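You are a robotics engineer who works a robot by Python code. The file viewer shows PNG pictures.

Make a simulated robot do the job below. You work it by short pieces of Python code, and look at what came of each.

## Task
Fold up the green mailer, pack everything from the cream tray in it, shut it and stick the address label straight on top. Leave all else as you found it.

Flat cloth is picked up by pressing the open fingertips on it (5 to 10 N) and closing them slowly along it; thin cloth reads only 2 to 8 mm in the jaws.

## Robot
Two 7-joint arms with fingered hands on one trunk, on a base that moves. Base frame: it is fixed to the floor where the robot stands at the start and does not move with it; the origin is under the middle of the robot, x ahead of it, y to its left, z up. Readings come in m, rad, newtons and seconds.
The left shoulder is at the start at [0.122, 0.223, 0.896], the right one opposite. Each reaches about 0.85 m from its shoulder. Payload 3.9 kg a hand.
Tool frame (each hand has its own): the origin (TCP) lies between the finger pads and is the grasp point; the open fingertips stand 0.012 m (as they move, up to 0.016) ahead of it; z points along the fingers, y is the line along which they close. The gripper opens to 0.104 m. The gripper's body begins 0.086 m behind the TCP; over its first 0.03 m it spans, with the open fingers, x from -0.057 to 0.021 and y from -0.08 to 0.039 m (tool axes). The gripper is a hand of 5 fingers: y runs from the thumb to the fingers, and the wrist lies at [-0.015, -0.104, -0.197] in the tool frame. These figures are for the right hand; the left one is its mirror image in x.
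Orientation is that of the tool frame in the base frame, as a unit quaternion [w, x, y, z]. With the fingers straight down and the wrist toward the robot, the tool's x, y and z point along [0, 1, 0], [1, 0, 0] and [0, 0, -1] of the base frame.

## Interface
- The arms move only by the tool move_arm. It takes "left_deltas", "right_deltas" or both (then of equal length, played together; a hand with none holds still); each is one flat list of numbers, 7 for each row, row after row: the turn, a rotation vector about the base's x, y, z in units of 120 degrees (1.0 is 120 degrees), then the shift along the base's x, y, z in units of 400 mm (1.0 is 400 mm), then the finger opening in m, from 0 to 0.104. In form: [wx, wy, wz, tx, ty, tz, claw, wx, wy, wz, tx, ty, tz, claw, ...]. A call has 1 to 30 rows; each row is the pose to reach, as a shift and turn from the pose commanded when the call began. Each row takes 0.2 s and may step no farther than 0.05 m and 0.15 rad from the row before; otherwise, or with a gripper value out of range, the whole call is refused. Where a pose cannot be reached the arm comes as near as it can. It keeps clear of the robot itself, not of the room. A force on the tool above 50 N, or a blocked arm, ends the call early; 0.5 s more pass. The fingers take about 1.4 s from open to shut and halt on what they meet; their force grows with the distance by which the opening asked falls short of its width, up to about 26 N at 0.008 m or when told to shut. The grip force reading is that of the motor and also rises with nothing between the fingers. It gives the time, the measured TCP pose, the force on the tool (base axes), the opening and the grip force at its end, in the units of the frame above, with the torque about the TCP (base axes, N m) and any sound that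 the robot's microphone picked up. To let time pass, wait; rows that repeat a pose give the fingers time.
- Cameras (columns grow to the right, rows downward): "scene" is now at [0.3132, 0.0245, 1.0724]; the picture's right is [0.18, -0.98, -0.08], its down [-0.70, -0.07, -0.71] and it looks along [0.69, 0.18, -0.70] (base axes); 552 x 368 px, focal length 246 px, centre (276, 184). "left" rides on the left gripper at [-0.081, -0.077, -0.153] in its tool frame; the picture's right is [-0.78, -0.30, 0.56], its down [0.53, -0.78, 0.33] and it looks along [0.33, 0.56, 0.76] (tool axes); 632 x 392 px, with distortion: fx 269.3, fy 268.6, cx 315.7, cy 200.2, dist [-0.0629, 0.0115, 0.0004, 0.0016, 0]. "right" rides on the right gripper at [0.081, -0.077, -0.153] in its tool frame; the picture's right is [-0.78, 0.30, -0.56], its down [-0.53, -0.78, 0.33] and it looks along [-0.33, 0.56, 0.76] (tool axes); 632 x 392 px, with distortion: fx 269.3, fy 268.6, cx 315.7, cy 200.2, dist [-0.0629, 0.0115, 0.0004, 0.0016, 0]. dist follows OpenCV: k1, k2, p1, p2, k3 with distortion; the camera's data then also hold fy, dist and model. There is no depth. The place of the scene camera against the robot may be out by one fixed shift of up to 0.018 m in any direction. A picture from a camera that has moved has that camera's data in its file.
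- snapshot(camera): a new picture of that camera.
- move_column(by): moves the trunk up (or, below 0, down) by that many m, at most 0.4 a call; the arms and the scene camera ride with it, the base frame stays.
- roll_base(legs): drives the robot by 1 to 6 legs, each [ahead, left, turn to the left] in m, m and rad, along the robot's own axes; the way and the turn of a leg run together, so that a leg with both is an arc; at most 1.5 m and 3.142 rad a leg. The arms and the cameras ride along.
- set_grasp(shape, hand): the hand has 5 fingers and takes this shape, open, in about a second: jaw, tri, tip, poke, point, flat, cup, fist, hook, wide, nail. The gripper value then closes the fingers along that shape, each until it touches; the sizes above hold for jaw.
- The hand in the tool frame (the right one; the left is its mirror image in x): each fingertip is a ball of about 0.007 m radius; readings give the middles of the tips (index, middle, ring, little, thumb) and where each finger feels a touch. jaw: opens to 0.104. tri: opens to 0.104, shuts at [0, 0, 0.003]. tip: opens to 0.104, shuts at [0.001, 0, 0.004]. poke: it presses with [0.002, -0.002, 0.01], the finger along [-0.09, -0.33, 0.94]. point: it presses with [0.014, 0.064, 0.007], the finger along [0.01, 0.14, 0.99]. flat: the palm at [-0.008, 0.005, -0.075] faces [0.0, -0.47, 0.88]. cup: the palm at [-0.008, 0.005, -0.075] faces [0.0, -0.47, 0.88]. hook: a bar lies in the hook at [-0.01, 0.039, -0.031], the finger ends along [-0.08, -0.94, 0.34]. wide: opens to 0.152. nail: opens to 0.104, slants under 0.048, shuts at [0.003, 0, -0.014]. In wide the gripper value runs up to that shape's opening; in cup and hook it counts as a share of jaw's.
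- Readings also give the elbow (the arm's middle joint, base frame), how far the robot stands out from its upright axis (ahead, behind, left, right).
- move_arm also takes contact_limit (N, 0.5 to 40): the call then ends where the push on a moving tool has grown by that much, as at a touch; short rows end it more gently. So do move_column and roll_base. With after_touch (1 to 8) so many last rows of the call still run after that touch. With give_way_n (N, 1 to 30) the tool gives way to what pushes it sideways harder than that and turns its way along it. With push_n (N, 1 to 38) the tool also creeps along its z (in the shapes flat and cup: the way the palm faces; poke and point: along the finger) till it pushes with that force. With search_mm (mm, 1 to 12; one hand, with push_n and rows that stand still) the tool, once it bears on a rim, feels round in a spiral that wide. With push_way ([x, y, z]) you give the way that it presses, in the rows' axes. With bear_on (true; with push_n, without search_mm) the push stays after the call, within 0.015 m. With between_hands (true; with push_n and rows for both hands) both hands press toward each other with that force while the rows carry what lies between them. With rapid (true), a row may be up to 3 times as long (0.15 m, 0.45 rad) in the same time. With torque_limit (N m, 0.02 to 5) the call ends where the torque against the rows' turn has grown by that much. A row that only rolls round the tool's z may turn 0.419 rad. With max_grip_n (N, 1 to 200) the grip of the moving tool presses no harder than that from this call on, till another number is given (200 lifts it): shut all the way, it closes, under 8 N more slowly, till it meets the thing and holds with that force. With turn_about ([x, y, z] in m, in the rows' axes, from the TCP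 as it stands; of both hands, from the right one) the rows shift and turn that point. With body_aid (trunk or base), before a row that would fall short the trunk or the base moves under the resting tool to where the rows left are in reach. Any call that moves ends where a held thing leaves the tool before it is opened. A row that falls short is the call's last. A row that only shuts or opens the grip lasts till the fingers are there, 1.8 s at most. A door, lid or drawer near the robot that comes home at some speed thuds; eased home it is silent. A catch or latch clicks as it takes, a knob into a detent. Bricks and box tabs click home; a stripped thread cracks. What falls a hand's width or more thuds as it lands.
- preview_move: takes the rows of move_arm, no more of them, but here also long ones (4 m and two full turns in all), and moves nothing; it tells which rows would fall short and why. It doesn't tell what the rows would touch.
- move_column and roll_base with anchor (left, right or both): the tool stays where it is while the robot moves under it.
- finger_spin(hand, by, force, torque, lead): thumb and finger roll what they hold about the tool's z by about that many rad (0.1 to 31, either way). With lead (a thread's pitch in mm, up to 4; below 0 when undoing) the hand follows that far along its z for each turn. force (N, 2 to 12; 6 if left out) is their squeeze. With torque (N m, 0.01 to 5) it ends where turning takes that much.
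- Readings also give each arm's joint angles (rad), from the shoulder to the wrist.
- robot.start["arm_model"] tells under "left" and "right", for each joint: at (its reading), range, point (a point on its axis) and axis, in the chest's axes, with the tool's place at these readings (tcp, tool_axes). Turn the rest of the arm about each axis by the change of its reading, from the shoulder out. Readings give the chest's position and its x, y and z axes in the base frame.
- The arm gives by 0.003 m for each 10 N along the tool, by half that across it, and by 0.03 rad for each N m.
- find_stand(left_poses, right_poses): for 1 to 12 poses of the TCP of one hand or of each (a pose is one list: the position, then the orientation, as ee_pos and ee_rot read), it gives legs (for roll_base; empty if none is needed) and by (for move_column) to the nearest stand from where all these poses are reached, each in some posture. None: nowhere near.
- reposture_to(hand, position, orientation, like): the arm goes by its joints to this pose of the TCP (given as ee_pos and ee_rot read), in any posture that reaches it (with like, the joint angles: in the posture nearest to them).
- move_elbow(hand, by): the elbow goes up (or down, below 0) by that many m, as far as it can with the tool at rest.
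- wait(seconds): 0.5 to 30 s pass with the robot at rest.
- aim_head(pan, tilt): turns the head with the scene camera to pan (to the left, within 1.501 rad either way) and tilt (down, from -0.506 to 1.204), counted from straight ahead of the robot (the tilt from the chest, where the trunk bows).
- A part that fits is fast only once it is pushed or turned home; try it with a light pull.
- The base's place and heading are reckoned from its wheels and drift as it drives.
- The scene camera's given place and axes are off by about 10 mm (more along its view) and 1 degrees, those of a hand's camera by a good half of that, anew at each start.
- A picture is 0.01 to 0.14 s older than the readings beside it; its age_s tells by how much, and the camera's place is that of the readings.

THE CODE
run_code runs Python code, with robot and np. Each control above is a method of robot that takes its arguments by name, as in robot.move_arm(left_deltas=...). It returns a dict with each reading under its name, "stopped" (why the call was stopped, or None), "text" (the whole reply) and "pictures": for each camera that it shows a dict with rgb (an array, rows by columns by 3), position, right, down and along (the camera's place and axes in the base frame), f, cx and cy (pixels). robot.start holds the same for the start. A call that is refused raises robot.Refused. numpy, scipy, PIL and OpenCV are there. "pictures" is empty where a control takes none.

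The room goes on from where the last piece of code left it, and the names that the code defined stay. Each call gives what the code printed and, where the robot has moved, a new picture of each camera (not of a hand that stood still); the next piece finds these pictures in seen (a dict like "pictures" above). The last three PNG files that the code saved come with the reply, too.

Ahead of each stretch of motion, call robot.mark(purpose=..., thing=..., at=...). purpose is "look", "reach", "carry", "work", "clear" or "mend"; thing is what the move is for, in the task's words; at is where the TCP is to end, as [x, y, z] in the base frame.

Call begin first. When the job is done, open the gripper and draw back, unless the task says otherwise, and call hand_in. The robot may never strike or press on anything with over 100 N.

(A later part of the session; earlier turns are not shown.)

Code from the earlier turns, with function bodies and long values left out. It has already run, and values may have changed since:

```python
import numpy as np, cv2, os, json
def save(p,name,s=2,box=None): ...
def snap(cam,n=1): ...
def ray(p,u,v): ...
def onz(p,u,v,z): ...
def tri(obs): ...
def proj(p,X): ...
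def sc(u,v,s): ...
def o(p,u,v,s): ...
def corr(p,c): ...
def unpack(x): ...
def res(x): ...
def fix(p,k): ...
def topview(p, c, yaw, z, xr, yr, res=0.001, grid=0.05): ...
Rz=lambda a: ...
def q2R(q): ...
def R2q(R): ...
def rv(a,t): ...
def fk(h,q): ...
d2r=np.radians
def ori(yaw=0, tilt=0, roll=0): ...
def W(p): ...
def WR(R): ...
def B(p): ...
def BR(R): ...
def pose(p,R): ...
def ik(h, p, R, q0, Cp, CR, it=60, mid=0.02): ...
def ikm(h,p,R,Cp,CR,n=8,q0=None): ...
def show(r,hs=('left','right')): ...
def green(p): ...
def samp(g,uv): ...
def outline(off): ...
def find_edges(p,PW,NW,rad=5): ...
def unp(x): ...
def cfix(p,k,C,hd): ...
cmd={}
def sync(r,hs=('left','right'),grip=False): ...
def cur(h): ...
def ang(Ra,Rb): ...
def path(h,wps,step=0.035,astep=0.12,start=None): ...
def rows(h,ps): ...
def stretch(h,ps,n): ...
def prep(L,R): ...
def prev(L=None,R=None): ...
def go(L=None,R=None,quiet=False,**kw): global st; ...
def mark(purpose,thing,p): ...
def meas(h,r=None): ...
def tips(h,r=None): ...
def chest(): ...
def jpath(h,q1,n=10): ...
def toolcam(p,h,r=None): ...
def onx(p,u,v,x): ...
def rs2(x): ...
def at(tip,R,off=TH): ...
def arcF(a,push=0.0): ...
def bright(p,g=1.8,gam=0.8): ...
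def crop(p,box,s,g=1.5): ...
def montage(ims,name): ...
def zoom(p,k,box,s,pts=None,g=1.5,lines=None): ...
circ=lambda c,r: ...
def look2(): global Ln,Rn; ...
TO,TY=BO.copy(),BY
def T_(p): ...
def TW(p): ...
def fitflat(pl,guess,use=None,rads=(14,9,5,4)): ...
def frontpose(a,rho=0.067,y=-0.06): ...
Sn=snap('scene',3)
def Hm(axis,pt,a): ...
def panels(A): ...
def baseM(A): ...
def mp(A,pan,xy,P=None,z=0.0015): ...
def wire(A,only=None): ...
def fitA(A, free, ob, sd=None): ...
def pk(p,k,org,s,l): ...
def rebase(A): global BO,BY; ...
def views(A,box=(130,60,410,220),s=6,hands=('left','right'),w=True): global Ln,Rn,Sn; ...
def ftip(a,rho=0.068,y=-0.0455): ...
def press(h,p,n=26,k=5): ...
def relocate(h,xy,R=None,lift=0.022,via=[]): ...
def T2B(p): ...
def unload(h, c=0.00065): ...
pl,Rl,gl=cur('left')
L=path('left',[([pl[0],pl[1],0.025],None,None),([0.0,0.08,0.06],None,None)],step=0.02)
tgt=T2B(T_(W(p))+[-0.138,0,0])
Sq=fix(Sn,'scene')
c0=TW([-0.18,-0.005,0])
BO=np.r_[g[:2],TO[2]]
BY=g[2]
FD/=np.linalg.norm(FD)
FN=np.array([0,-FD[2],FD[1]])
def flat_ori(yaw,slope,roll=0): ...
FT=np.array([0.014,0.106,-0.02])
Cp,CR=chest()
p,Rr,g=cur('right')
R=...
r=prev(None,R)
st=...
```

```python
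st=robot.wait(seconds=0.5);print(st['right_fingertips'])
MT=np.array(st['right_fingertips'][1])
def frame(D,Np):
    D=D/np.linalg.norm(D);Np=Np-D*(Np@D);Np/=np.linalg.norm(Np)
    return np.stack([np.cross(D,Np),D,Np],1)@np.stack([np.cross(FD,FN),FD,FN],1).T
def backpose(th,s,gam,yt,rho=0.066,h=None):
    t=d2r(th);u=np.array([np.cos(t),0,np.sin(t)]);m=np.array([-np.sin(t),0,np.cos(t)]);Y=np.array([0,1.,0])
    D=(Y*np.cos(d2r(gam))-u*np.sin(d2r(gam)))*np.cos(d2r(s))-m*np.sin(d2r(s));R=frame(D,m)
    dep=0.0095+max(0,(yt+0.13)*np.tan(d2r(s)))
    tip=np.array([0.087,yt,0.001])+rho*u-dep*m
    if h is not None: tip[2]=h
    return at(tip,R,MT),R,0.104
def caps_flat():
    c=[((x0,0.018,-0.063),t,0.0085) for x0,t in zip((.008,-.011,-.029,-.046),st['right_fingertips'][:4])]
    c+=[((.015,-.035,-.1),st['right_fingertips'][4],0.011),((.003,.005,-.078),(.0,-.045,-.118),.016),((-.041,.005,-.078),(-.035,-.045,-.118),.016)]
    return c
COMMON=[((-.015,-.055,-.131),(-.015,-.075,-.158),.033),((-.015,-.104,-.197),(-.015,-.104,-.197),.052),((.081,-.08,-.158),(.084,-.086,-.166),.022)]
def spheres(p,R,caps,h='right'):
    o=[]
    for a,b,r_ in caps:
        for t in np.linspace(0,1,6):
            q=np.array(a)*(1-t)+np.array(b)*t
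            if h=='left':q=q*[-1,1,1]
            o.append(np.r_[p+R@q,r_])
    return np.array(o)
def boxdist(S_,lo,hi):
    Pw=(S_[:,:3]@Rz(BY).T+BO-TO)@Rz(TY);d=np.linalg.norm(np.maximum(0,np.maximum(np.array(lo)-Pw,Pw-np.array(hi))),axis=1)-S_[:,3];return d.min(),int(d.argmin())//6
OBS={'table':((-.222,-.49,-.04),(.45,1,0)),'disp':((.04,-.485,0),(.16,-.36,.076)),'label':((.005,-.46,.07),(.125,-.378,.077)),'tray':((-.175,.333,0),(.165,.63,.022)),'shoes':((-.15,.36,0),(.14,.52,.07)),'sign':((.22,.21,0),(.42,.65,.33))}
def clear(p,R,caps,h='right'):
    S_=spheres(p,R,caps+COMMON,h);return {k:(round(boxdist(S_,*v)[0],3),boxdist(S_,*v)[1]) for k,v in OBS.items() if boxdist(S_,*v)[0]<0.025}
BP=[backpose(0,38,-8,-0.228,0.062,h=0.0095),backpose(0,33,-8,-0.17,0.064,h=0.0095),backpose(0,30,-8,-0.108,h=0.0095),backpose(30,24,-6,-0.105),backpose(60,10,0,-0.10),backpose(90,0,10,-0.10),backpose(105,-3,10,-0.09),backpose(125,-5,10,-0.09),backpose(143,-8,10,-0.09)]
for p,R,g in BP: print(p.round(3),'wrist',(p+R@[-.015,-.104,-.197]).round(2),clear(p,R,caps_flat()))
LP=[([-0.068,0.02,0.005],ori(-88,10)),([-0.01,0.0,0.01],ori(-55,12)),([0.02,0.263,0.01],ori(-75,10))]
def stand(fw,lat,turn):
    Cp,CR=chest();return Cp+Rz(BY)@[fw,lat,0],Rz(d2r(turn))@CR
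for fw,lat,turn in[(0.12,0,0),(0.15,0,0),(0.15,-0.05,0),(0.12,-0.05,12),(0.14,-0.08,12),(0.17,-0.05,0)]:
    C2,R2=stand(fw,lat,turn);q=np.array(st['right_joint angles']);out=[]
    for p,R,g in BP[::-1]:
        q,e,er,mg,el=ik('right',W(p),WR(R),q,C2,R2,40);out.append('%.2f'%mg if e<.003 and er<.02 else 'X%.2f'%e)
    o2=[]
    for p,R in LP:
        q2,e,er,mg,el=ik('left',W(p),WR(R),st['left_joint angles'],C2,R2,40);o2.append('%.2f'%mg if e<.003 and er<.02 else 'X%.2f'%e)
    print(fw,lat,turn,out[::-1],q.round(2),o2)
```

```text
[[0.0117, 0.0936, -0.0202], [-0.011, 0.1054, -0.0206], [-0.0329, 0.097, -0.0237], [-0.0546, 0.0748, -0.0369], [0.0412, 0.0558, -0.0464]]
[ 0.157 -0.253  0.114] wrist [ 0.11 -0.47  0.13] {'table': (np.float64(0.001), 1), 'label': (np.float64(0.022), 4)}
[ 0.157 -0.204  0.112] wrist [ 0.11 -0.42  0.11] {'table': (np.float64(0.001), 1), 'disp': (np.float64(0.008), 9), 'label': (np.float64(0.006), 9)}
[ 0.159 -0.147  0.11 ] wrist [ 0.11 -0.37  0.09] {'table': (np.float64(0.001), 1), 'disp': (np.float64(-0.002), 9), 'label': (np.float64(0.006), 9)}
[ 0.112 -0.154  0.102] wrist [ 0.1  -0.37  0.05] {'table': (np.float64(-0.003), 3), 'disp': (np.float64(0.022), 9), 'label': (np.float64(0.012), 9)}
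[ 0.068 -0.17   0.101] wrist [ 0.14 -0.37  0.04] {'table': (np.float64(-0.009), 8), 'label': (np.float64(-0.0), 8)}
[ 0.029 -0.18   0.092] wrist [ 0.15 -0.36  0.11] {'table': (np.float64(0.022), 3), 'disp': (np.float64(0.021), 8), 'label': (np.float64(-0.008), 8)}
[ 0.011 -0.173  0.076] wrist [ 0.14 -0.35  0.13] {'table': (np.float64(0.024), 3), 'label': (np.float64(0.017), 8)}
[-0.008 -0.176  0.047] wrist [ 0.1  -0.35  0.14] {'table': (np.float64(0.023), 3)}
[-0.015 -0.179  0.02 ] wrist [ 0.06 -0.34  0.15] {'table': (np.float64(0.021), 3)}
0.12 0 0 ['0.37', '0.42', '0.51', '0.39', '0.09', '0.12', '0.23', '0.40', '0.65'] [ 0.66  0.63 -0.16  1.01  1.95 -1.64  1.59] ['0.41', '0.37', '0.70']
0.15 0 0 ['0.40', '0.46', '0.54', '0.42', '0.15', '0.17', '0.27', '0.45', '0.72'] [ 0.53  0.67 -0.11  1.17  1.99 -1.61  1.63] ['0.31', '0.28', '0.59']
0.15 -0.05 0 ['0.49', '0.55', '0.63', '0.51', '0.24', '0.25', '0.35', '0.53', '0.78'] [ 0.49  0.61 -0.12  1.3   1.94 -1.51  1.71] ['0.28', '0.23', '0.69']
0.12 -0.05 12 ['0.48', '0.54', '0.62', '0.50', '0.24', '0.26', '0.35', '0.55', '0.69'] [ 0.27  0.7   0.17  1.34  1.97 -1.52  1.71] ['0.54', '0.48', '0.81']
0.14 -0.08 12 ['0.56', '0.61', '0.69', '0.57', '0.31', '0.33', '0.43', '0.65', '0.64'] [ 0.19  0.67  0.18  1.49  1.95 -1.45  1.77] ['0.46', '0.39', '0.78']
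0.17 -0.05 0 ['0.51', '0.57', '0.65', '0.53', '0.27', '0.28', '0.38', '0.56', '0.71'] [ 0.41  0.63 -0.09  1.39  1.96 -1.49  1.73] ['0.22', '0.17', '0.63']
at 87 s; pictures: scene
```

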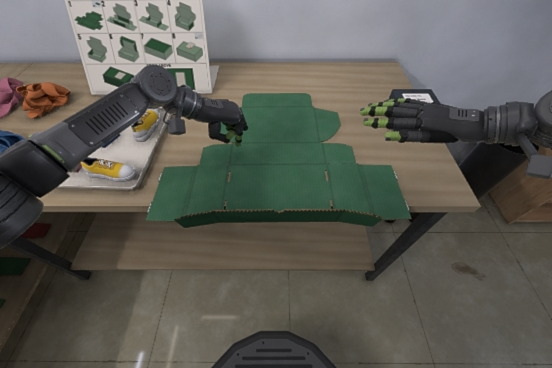

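```python
mark("reach","green mailer's back wall",[0.135,-0.29,0.1375])
st=robot.roll_base(legs=[[0.135,-0.05,0.0]],anchor='left');sync(st);show(st);print(B(st['chest position']))
Sn=snap('scene',3);Sq=fix(Sn,'scene')
g=fitflat([Sq],[BO[0],BO[1],BY],use=lambda p,i:i>=3,rads=(9,6,4,4))
print('shift',B(np.r_[g[:2],TO[2]]))
A={'f':81,'feL':-12,'feR':-12}
views(A,box=(0,60,552,368),s=3,hands=())
```

```text
t 91.6 stopped None
left B [0.1105 0.1072 0.0595] F [ 0.3 -0.   0.6] M [-0.01, 0.01, 0.02] w 0.0 gf 0.1 poke q [1.079, 0.923, -1.178, 1.777, 1.649, -0.836, -0.578] el [-0.15  0.44  0.25]
right B [ 0.1361 -0.2866  0.1393] F [ 0.   0.3 -0.3] M [-0.02, -0.01, -0.01] w 0.0001 gf 0.0 flat q [1.119, 1.218, -1.14, 1.658, 2.321, -0.813, -1.133] el [-0.21 -0.56  0.29]
[-0.3725 -0.0367  0.3525]
fit [102] 0.16 T [-0.1786 -0.0133  0.    ] 0.63
shift [0.0014 0.0005 0.    ]
at 92 s; pictures: scene, right, a.png
```

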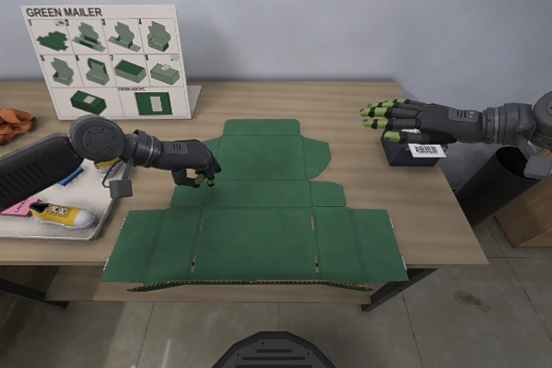

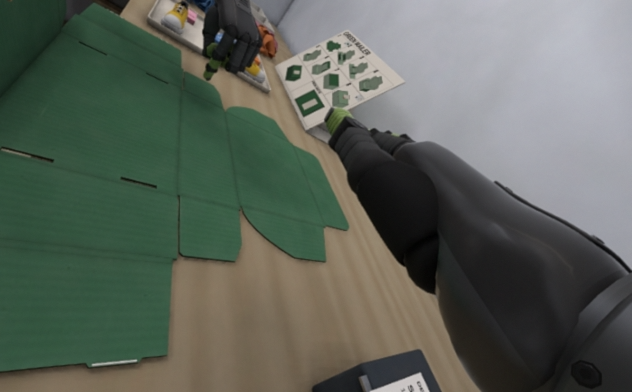

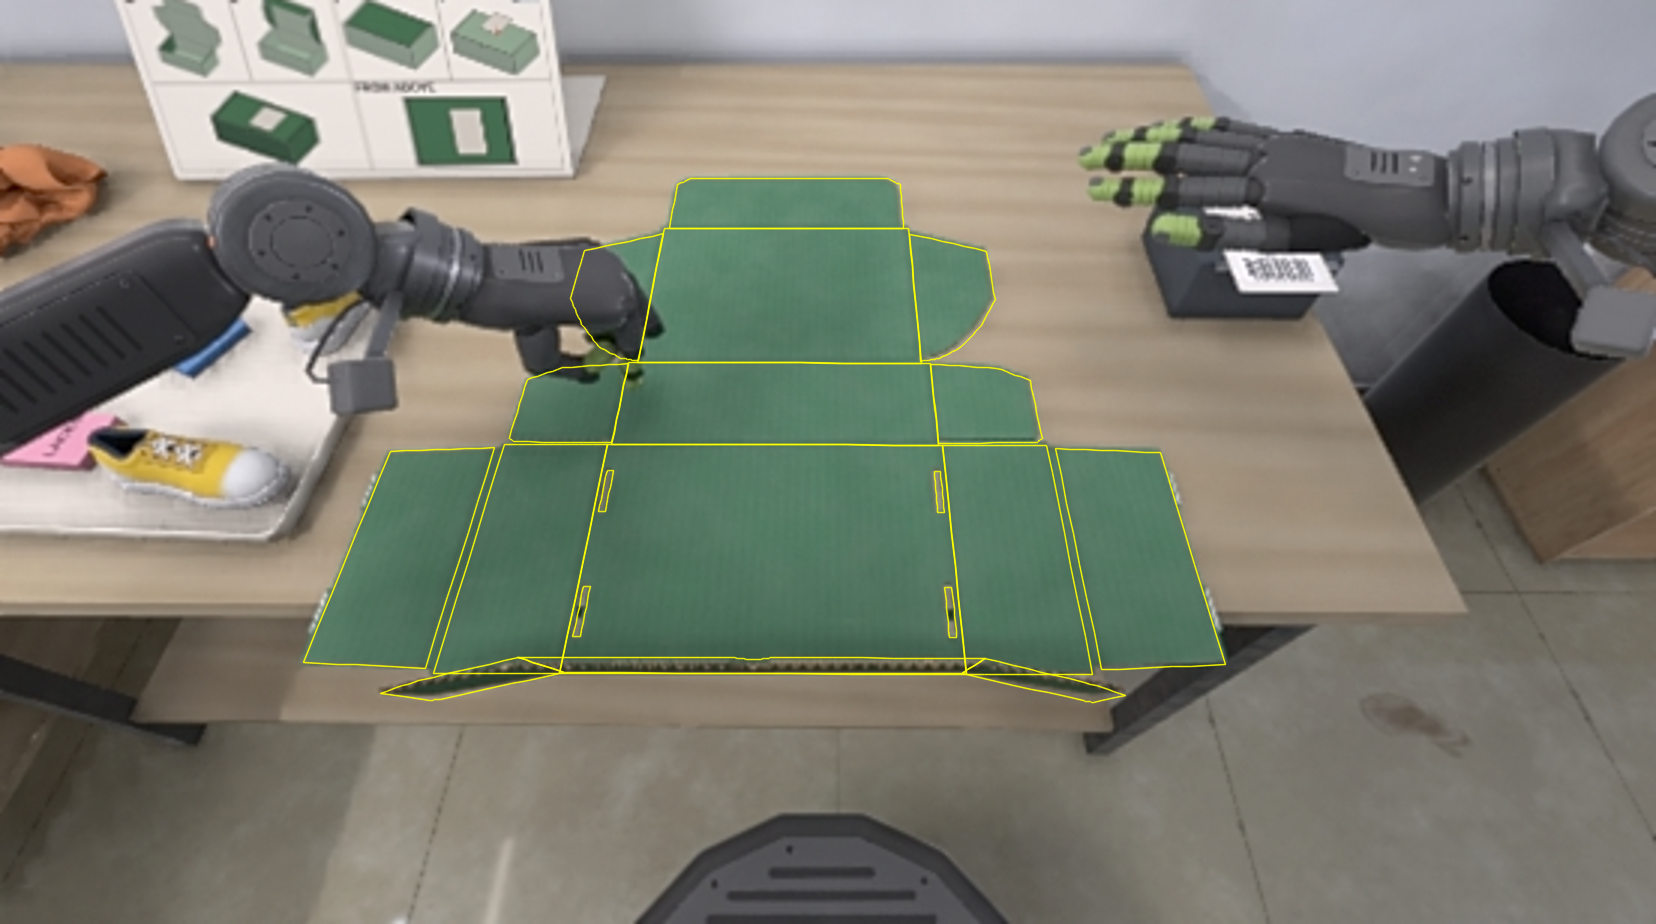

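```python
BO=np.r_[g[:2],TO[2]];BY=g[2]
FLAT=caps_flat()
def backpose(th,s,gam,yt,rho=0.064,h=None,ro=0):
    t=d2r(th);u=np.array([np.cos(t),0,np.sin(t)]);m=np.array([-np.sin(t),0,np.cos(t)]);Y=np.array([0,1.,0])
    D=(Y*np.cos(d2r(gam))-u*np.sin(d2r(gam)))*np.cos(d2r(s))-m*np.sin(d2r(s));R=rv(D,-d2r(ro))@frame(D,m)
    dep=0.0095+max(0,(yt+0.13)*np.tan(d2r(s)))
    tip=np.array([0.087,yt,0.001])+rho*u-dep*m
    if h is not None: tip[2]=h
    return at(tip,R,MT),R,0.104
def check(h,ps,caps,ignore=(),q=None,verbose=False):
    q=np.array(st[h+'_joint angles']) if q is None else q;Cp,CR=chest();worst={};mm=9;bad=[]
    for i,(p,R,g_) in enumerate(ps):
        q,e,er,mg,el=ik(h,W(p),WR(R),q,Cp,CR,25);mm=min(mm,mg)
        if e>.003 or er>.02: bad.append(i)
        c=clear(p,R,caps,h)
        if verbose: print(i,p.round(3),q.round(2),B(el).round(2),{k:(float(v[0]),v[1]) for k,v in c.items()})
        for k,v in c.items():
            if k not in ignore and (k not in worst or v[0]<worst[k][0]): worst[k]=(float(v[0]),v[1],i)
    print(h,len(ps),'rows; joint margin',round(mm,2),'unreached',bad,'near',worst);return q
PRE=backpose(0,38,-14,-0.232,0.04,h=0.022,ro=5)
p0,R0_,g0=cur('right')
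mid=backpose(85,15,20,-0.19,0.12);mid=(np.array([0.09,-0.27,0.17]),mid[1],0.104)
Rr_=path('right',[mid,(PRE[0]+[0,0,0.03],PRE[1],0.104),PRE],astep=0.14)
q=check('right',Rr_,FLAT)
BP=[backpose(0,35,-13,-0.17,0.052,h=0.018,ro=5),backpose(0,33,-12,-0.108,0.062,h=0.016,ro=5),backpose(30,28,-4,-0.105,ro=3),backpose(60,21,10,-0.10),backpose(85,8,22,-0.10,0.06),backpose(105,-2,24,-0.09,0.06),backpose(125,-5,15,-0.08,0.062),backpose(143,-8,10,-0.08,0.062)]
for b in [PRE]+BP: print(((np.array([t[1] for t in FLAT[:5]])@b[1].T)+b[0]).round(3).tolist())
check('right',path('right',BP,start=PRE),FLAT,q=q,verbose=True)
Ll=path('left',[([-0.04,0.04,0.055],ori(-85,10),None),([-0.067,0.02,0.024],ori(-88,10),None)])
prev(Ll,Rr_)
```

```text
right 24 rows; joint margin 0.22 unreached [] near {'table': (0.014, 1, 23)}
[[0.147, -0.241, 0.034], [0.127, -0.232, 0.022], [0.104, -0.233, 0.025], [0.077, -0.25, 0.039], [0.166, -0.284, 0.06]]
[[0.159, -0.179, 0.03], [0.139, -0.17, 0.018], [0.116, -0.172, 0.021], [0.089, -0.19, 0.034], [0.179, -0.223, 0.054]]
[[0.169, -0.117, 0.028], [0.149, -0.108, 0.016], [0.126, -0.11, 0.019], [0.1, -0.129, 0.031], [0.189, -0.162, 0.05]]
[[0.167, -0.112, 0.033], [0.154, -0.105, 0.013], [0.133, -0.11, 0.004], [0.107, -0.133, 0.002], [0.18, -0.156, 0.062]]
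[[0.141, -0.104, 0.07], [0.137, -0.1, 0.046], [0.124, -0.111, 0.029], [0.108, -0.139, 0.019], [0.149, -0.142, 0.107]]
[[0.101, -0.1, 0.084], [0.106, -0.1, 0.06], [0.103, -0.115, 0.042], [0.1, -0.148, 0.032], [0.104, -0.132, 0.128]]
[[0.069, -0.09, 0.084], [0.081, -0.09, 0.061], [0.085, -0.106, 0.045], [0.089, -0.139, 0.036], [0.064, -0.12, 0.129]]
[[0.042, -0.085, 0.074], [0.059, -0.08, 0.057], [0.071, -0.093, 0.041], [0.082, -0.124, 0.032], [0.027, -0.12, 0.112]]
[[0.022, -0.087, 0.057], [0.043, -0.08, 0.046], [0.06, -0.091, 0.034], [0.077, -0.121, 0.028], [0.0, -0.125, 0.088]]
0 [ 0.132 -0.228  0.125] [ 0.41  0.57 -0.08  1.44  1.91 -1.42  1.72] [-0.22 -0.43  0.1 ] {'table': (0.011, 1)}
1 [ 0.137 -0.199  0.122] [ 0.42  0.51 -0.1   1.44  1.88 -1.39  1.72] [-0.22 -0.42  0.09] {'table': (0.01, 1)}
2 [ 0.142 -0.17   0.12 ] [ 0.44  0.46 -0.14  1.44  1.84 -1.36  1.73] [-0.21 -0.4   0.08] {'table': (0.008, 1)}
3 [ 0.147 -0.141  0.119] [ 0.46  0.4  -0.17  1.43  1.81 -1.33  1.73] [-0.2  -0.38  0.08] {'table': (0.008, 1)}
4 [ 0.139 -0.142  0.115] [ 0.45  0.38 -0.15  1.4   1.83 -1.36  1.59] [-0.21 -0.38  0.07] {'table': (0.005, 1)}
5 [ 0.132 -0.143  0.112] [ 0.44  0.37 -0.13  1.37  1.85 -1.39  1.46] [-0.21 -0.37  0.07] {'table': (0.002, 2)}
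6 [ 0.124 -0.144  0.108] [ 0.44  0.35 -0.12  1.34  1.86 -1.43  1.32] [-0.21 -0.37  0.07] {'table': (-0.001, 2)}
7 [ 0.116 -0.146  0.105] [ 0.44  0.35 -0.11  1.31  1.88 -1.46  1.19] [-0.21 -0.37  0.07] {'table': (-0.003, 2)}
8 [ 0.108 -0.147  0.102] [ 0.44  0.34 -0.11  1.28  1.9  -1.49  1.07] [-0.2  -0.36  0.07] {'table': (-0.007, 3)}
9 [ 0.1   -0.148  0.103] [ 0.47  0.36 -0.14  1.27  1.92 -1.53  0.97] [-0.2  -0.37  0.07] {'table': (-0.005, 3), 'label': (0.023, 8)}
10 [ 0.091 -0.148  0.105] [ 0.49  0.38 -0.17  1.26  1.94 -1.55  0.88] [-0.19 -0.38  0.08] {'table': (-0.002, 3), 'label': (0.018, 8)}
11 [ 0.083 -0.149  0.107] [ 0.51  0.4  -0.21  1.26  1.95 -1.58  0.79] [-0.19 -0.38  0.08] {'table': (0.001, 3), 'label': (0.014, 8)}
12 [ 0.075 -0.15   0.108] [ 0.53  0.43 -0.25  1.26  1.97 -1.59  0.71] [-0.18 -0.39  0.09] {'table': (0.005, 3), 'label': (0.012, 8)}
13 [ 0.067 -0.151  0.11 ] [ 0.55  0.45 -0.29  1.27  1.99 -1.6   0.62] [-0.18 -0.4   0.1 ] {'table': (0.01, 3), 'label': (0.012, 8)}
14 [ 0.058 -0.154  0.108] [ 0.59  0.49 -0.35  1.28  2.   -1.62  0.54] [-0.17 -0.4   0.11] {'table': (0.013, 3), 'label': (0.013, 8)}
15 [ 0.049 -0.157  0.107] [ 0.63  0.53 -0.42  1.29  2.01 -1.64  0.45] [-0.17 -0.42  0.12] {'table': (0.016, 3), 'label': (0.019, 8)}
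16 [ 0.04  -0.16   0.105] [ 0.67  0.57 -0.49  1.32  2.02 -1.64  0.37] [-0.16 -0.43  0.13] {'table': (0.019, 3)}
17 [ 0.031 -0.164  0.104] [ 0.71  0.61 -0.56  1.35  2.03 -1.64  0.29] [-0.16 -0.44  0.14] {'table': (0.023, 3)}
18 [ 0.023 -0.164  0.099] [ 0.72  0.64 -0.61  1.39  2.02 -1.61  0.22] [-0.16 -0.44  0.15] {'table': (0.024, 3)}
19 [ 0.014 -0.164  0.093] [ 0.74  0.67 -0.66  1.44  2.01 -1.59  0.14] [-0.16 -0.45  0.15] {}
20 [ 0.006 -0.164  0.088] [ 0.75  0.69 -0.7   1.49  1.99 -1.56  0.07] [-0.16 -0.46  0.16] {}
21 [ 0.002 -0.164  0.079] [ 0.73  0.71 -0.7   1.51  1.99 -1.53 -0.02] [-0.16 -0.46  0.16] {}
22 [-0.002 -0.163  0.069] [ 0.7   0.71 -0.69  1.53  1.97 -1.51 -0.12] [-0.17 -0.46  0.15] {}
23 [-0.006 -0.163  0.06 ] [ 0.67  0.72 -0.67  1.56  1.96 -1.49 -0.21] [-0.18 -0.46  0.15] {'table': (0.024, 3)}
24 [-0.009 -0.163  0.05 ] [ 0.63  0.72 -0.66  1.58  1.94 -1.47 -0.3 ] [-0.19 -0.46  0.14] {'table': (0.023, 3)}
25 [-0.01  -0.165  0.039] [ 0.61  0.72 -0.65  1.6   1.91 -1.44 -0.4 ] [-0.19 -0.47  0.14] {'table': (0.022, 3)}
26 [-0.011 -0.167  0.028] [ 0.59  0.73 -0.64  1.62  1.89 -1.42 -0.5 ] [-0.2  -0.47  0.14] {'table': (0.021, 3)}
27 [-0.012 -0.169  0.018] [ 0.56  0.74 -0.63  1.65  1.86 -1.39 -0.6 ] [-0.2  -0.47  0.14] {'table': (0.019, 3)}
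right 28 rows; joint margin 0.37 unreached [] near {'table': (-0.007, 3, 8), 'label': (0.012, 8, 12)}
preview 24 every row is in reach
left fingertips at the last pose, as now bent (base frame): [[0.351, 0.153, 0.803], [0.356, 0.169, 0.851], [0.368, 0.18, 0.859], [0.378, 0.188, 0.864], [0.342, 0.162, 0.845]]
right fingertips at the last pose, as now bent (base frame): [[0.649, -0.009, 0.816], [0.627, -0.007, 0.803], [0.606, -0.018, 0.808], [0.588, -0.043, 0.822], [0.683, -0.042, 0.842]]
at 92 s; pictures: scene
```

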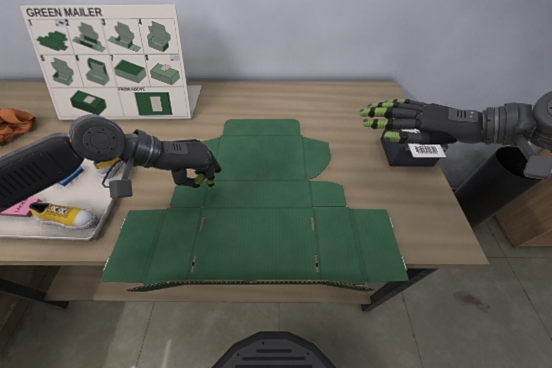

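```python
PRE=backpose(0,39,-14,-0.235,0.057,h=0.022,ro=5)
Rr_=path('right',[mid,(PRE[0]+[0,0,0.03],PRE[1],0.104),PRE],astep=0.14)
q=check('right',Rr_,FLAT)
mark("reach","green mailer's back wall",PRE[0])
go(Ll,Rr_);print(tips('right'),tips('left')[0])
views(A,box=(60,100,520,330),s=3.5,hands=('left','right'))
```

```text
right 24 rows; joint margin 0.22 unreached [] near {'table': (0.014, 1, 23)}
t 97.5 stopped None
left B [-0.068   0.0216  0.0231] F [-0.3  0.4  0. ] M [0.01, 0.01, -0.01] w 0.0 gf 0.1 poke q [0.932, 0.925, -1.323, 2.218, 1.342, -0.78, -0.422] el [-0.17  0.44  0.21]
right B [ 0.1428 -0.2592  0.1286] F [-0.5  0.  -0.1] M [0.0, 0.0, 0.01] w 0.0001 gf 0.1 flat q [0.728, 1.012, -0.855, 1.384, 2.545, -1.089, 1.419] el [-0.21 -0.53  0.21]
  >> left joints allow a turn about the tool's z of: [4.363, -2.094]
  >> right joints allow a turn about the tool's z of: [1.047, -2.967]
[[ 0.1634 -0.2461  0.0363]
 [ 0.1434 -0.2369  0.023 ]
 [ 0.1199 -0.2382  0.0264]
 [ 0.0936 -0.2548  0.0407]
 [ 0.1826 -0.2883  0.0615]] [-0.0697  0.0215  0.0203]
at 98 s; pictures: scene, right, left, a.png, b.png, c.png
```

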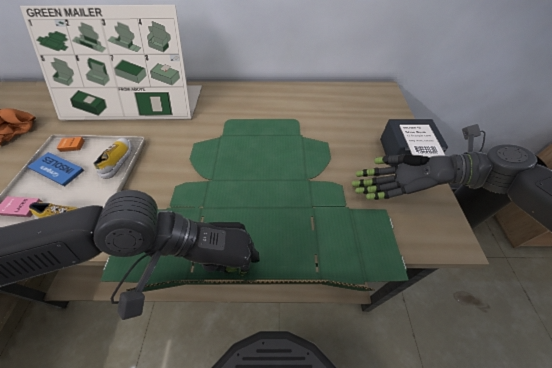

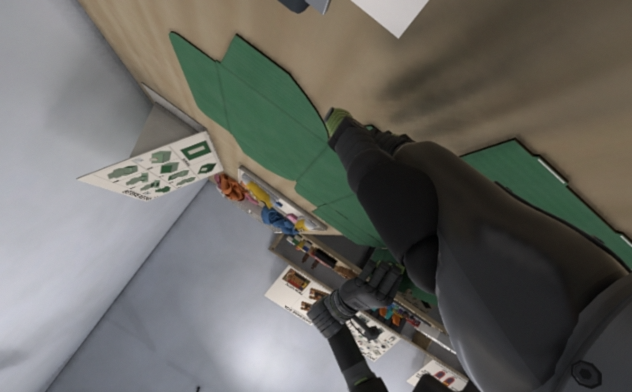

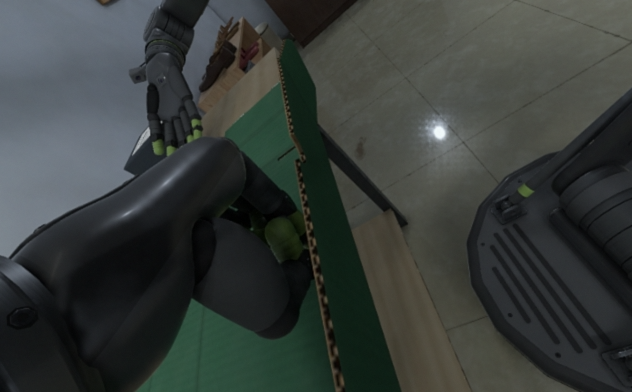

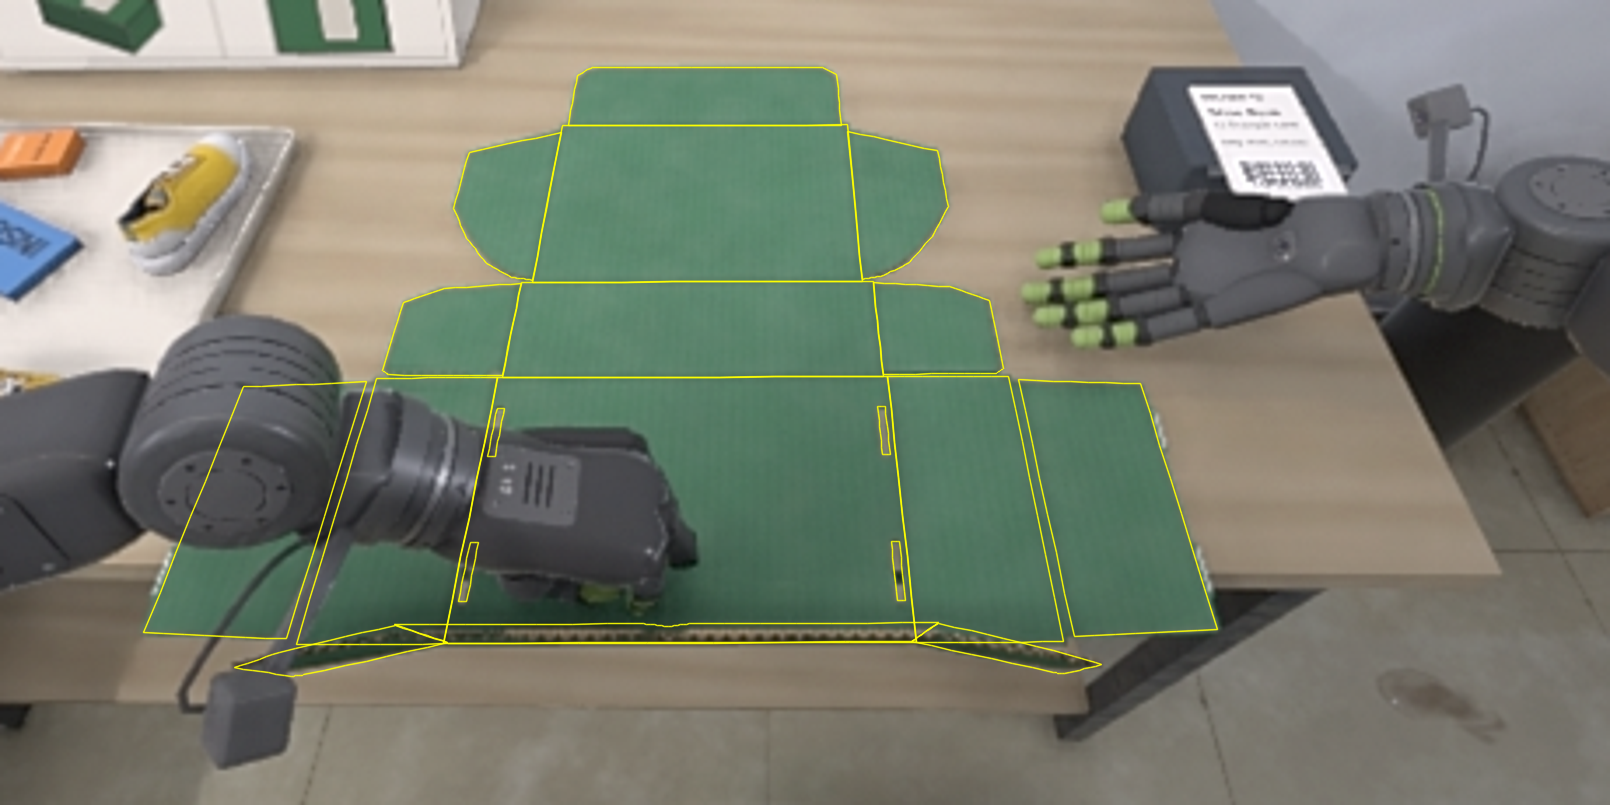

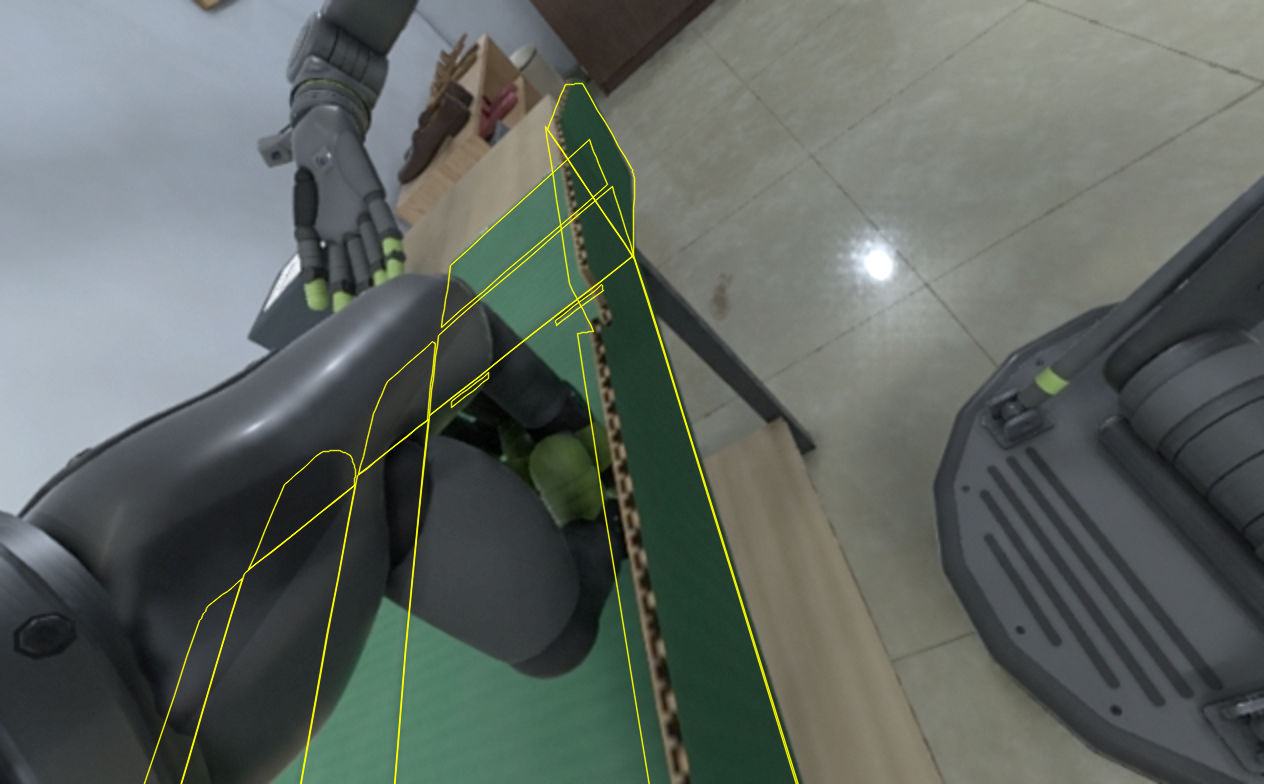

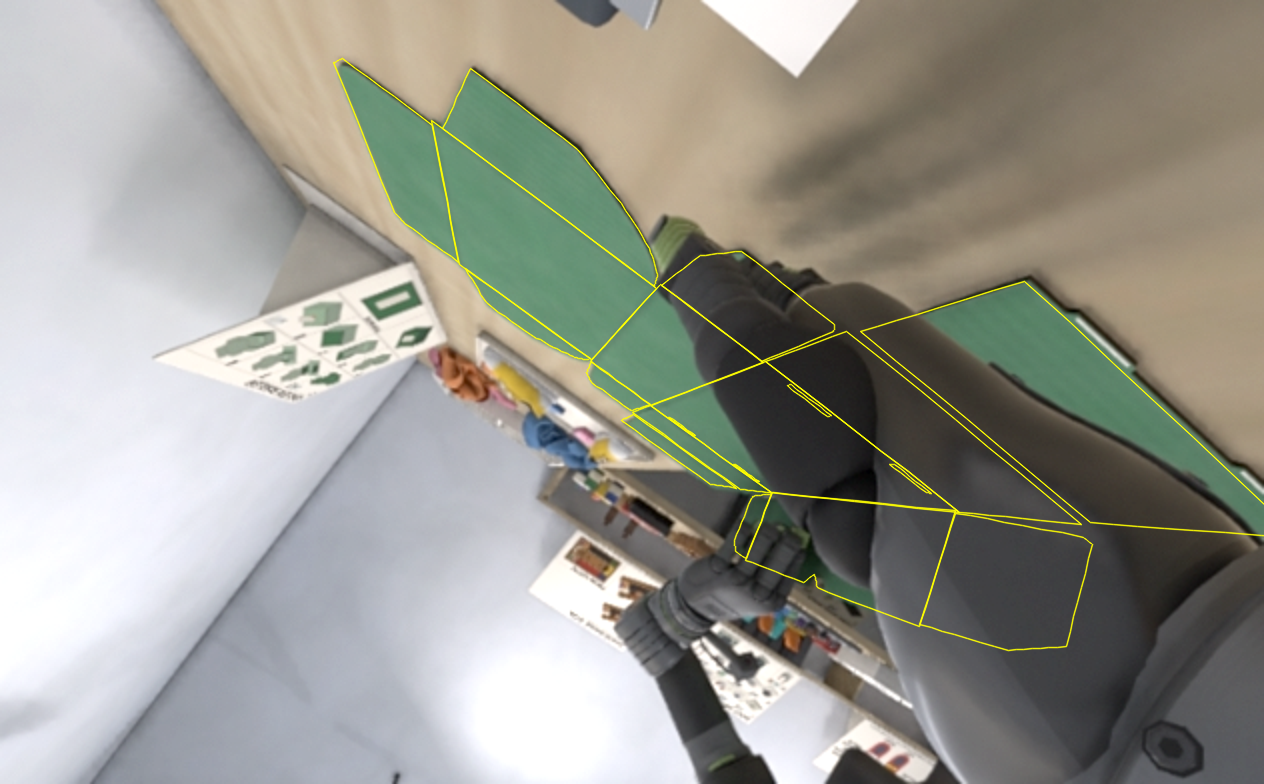

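```python
p,Rl,g_=cur('left')
mark("work","green mailer (tip it to lift the back wall)",p+[0,0,-0.021])
go(L=path('left',[(p+[0.001,0,-0.011],None,None,0.006),(p+[0.001,0,-0.021],None,None,0.002)]));print(tips('left')[0])
def seesaw(A,a,xe=-0.042):
    A=dict(A);t=d2r(a);A.update(pitch=-a,x=xe-xe*np.cos(t),z=-xe*np.sin(t));return A
A['f']=78;A2=seesaw(A,15);A2.update(b=-10,lid=-8)
views(A2,box=(60,100,520,330),s=3.5,hands=('right',))
```

```text
!! off left 0.0049 0.005
t 99.3 stopped None
left B [-0.0691  0.0196  0.0068] F [-0.1 -1.1  6.9] M [-0.04, -0.03, -0.01] w 0.0 gf 0.1 poke q [0.897, 0.916, -1.339, 2.185, 1.33, -0.745, -0.464] el [-0.18  0.44  0.21]
  >> left_touch: [[0.0037, 0.0023, 0.0101], -, -, -, -]
  >> left joints allow a turn about the tool's z of: [4.363, -2.269]
[-0.0708  0.0196  0.004 ]
at 99 s; pictures: scene, left, a.png, c.png
```

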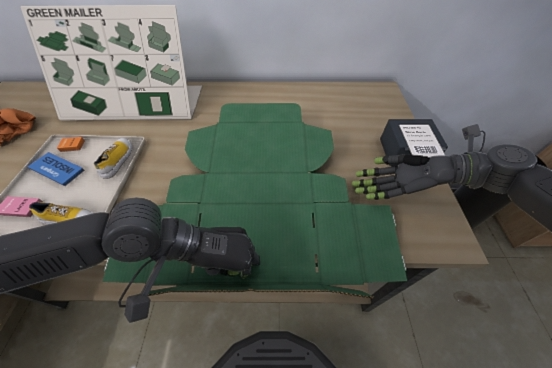

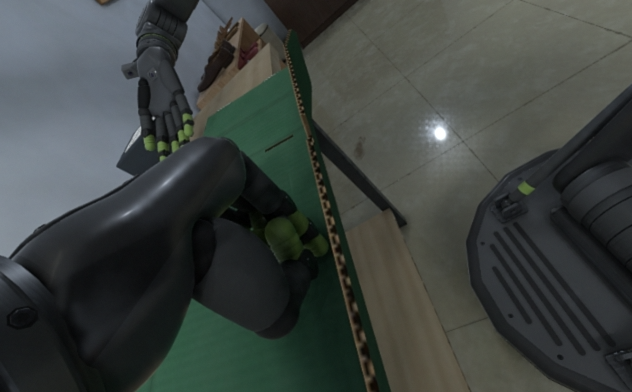

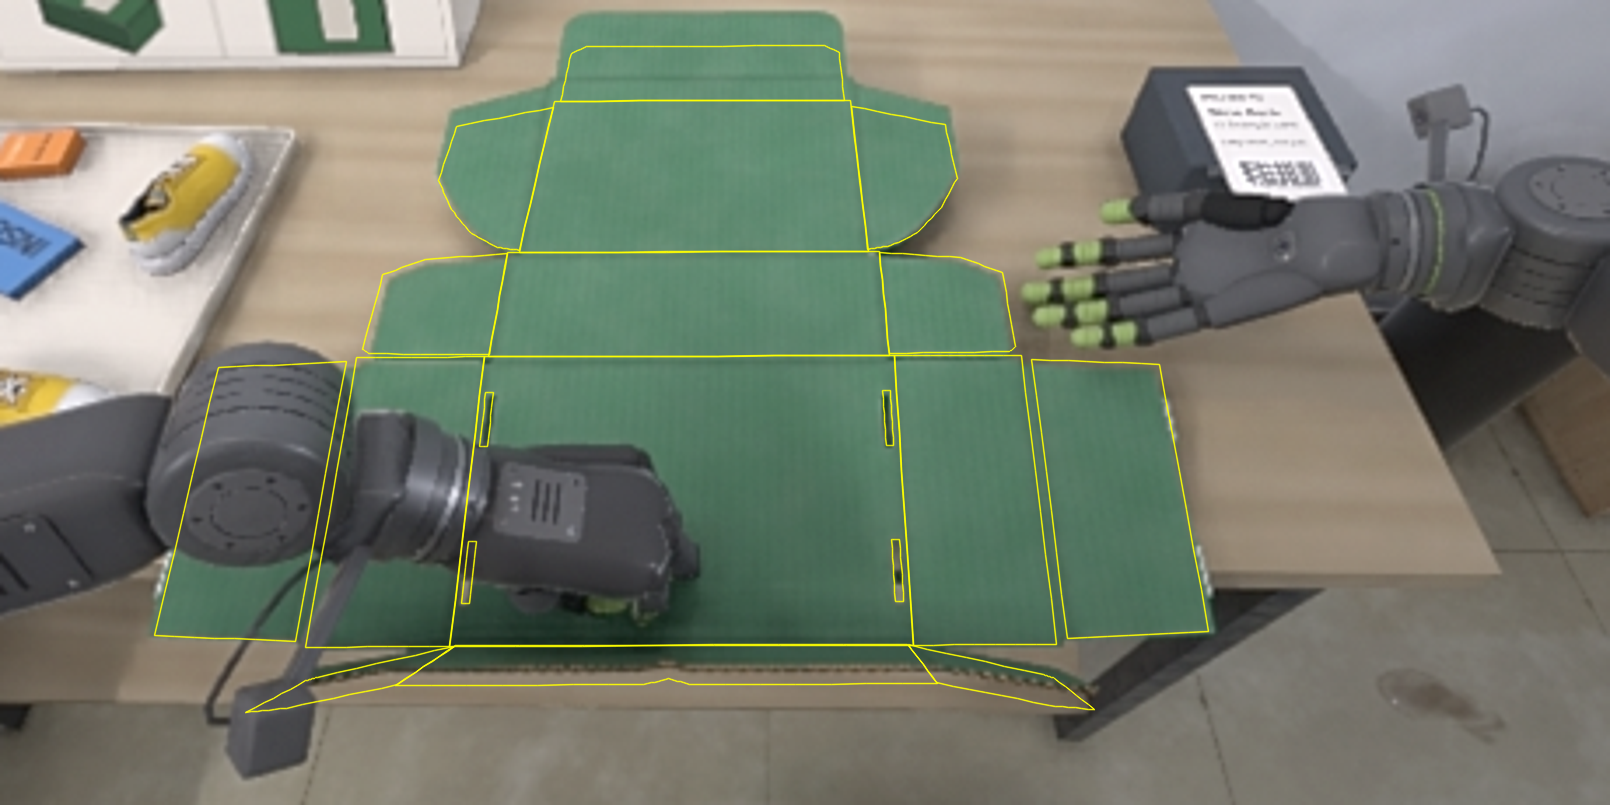

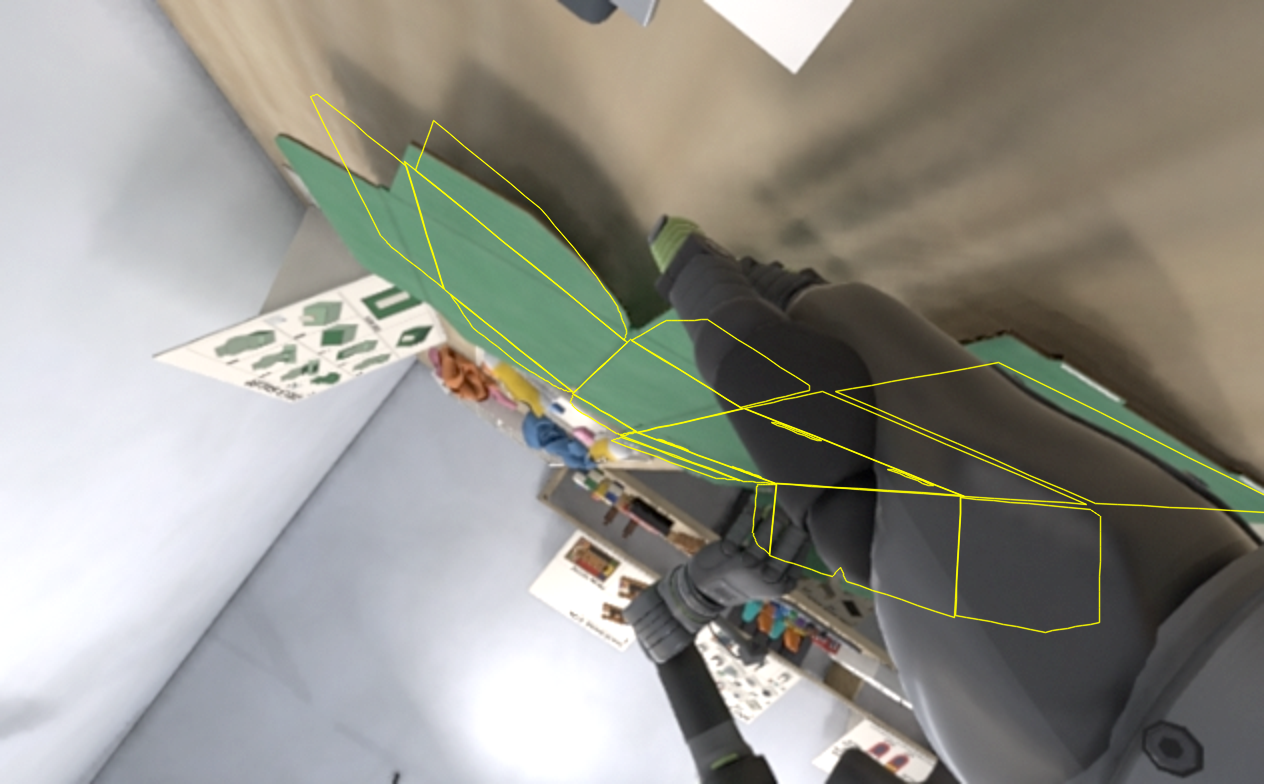

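```python
p,Rl,g_=cur('left')
mark("work","green mailer (tip it to lift the back wall)",p+[0,0,-0.0055])
go(L=path('left',[(p+[0.0,0,-0.0055],None,None,0.0015)]));print(tips('left')[0])
A2=seesaw(A,20);A2.update(b=-2,lid=-1)
views(A2,box=(60,70,520,330),s=3.5,hands=('right',))
```

```text
t 100.4 stopped None
left B [-0.0666  0.0207 -0.0003] F [-1.5 -0.2  5.6] M [0.01, -0.04, -0.01] w 0.0 gf 0.0 poke q [0.887, 0.913, -1.344, 2.171, 1.325, -0.735, -0.48] el [-0.18  0.44  0.21]
  >> left_touch: [[0.0035, 0.0028, 0.0097], -, -, -, -]
  >> left joints allow a turn about the tool's z of: [4.363, -2.269]
[-0.0683  0.0206 -0.0031]
at 100 s; pictures: scene, left, a.png, c.png
```

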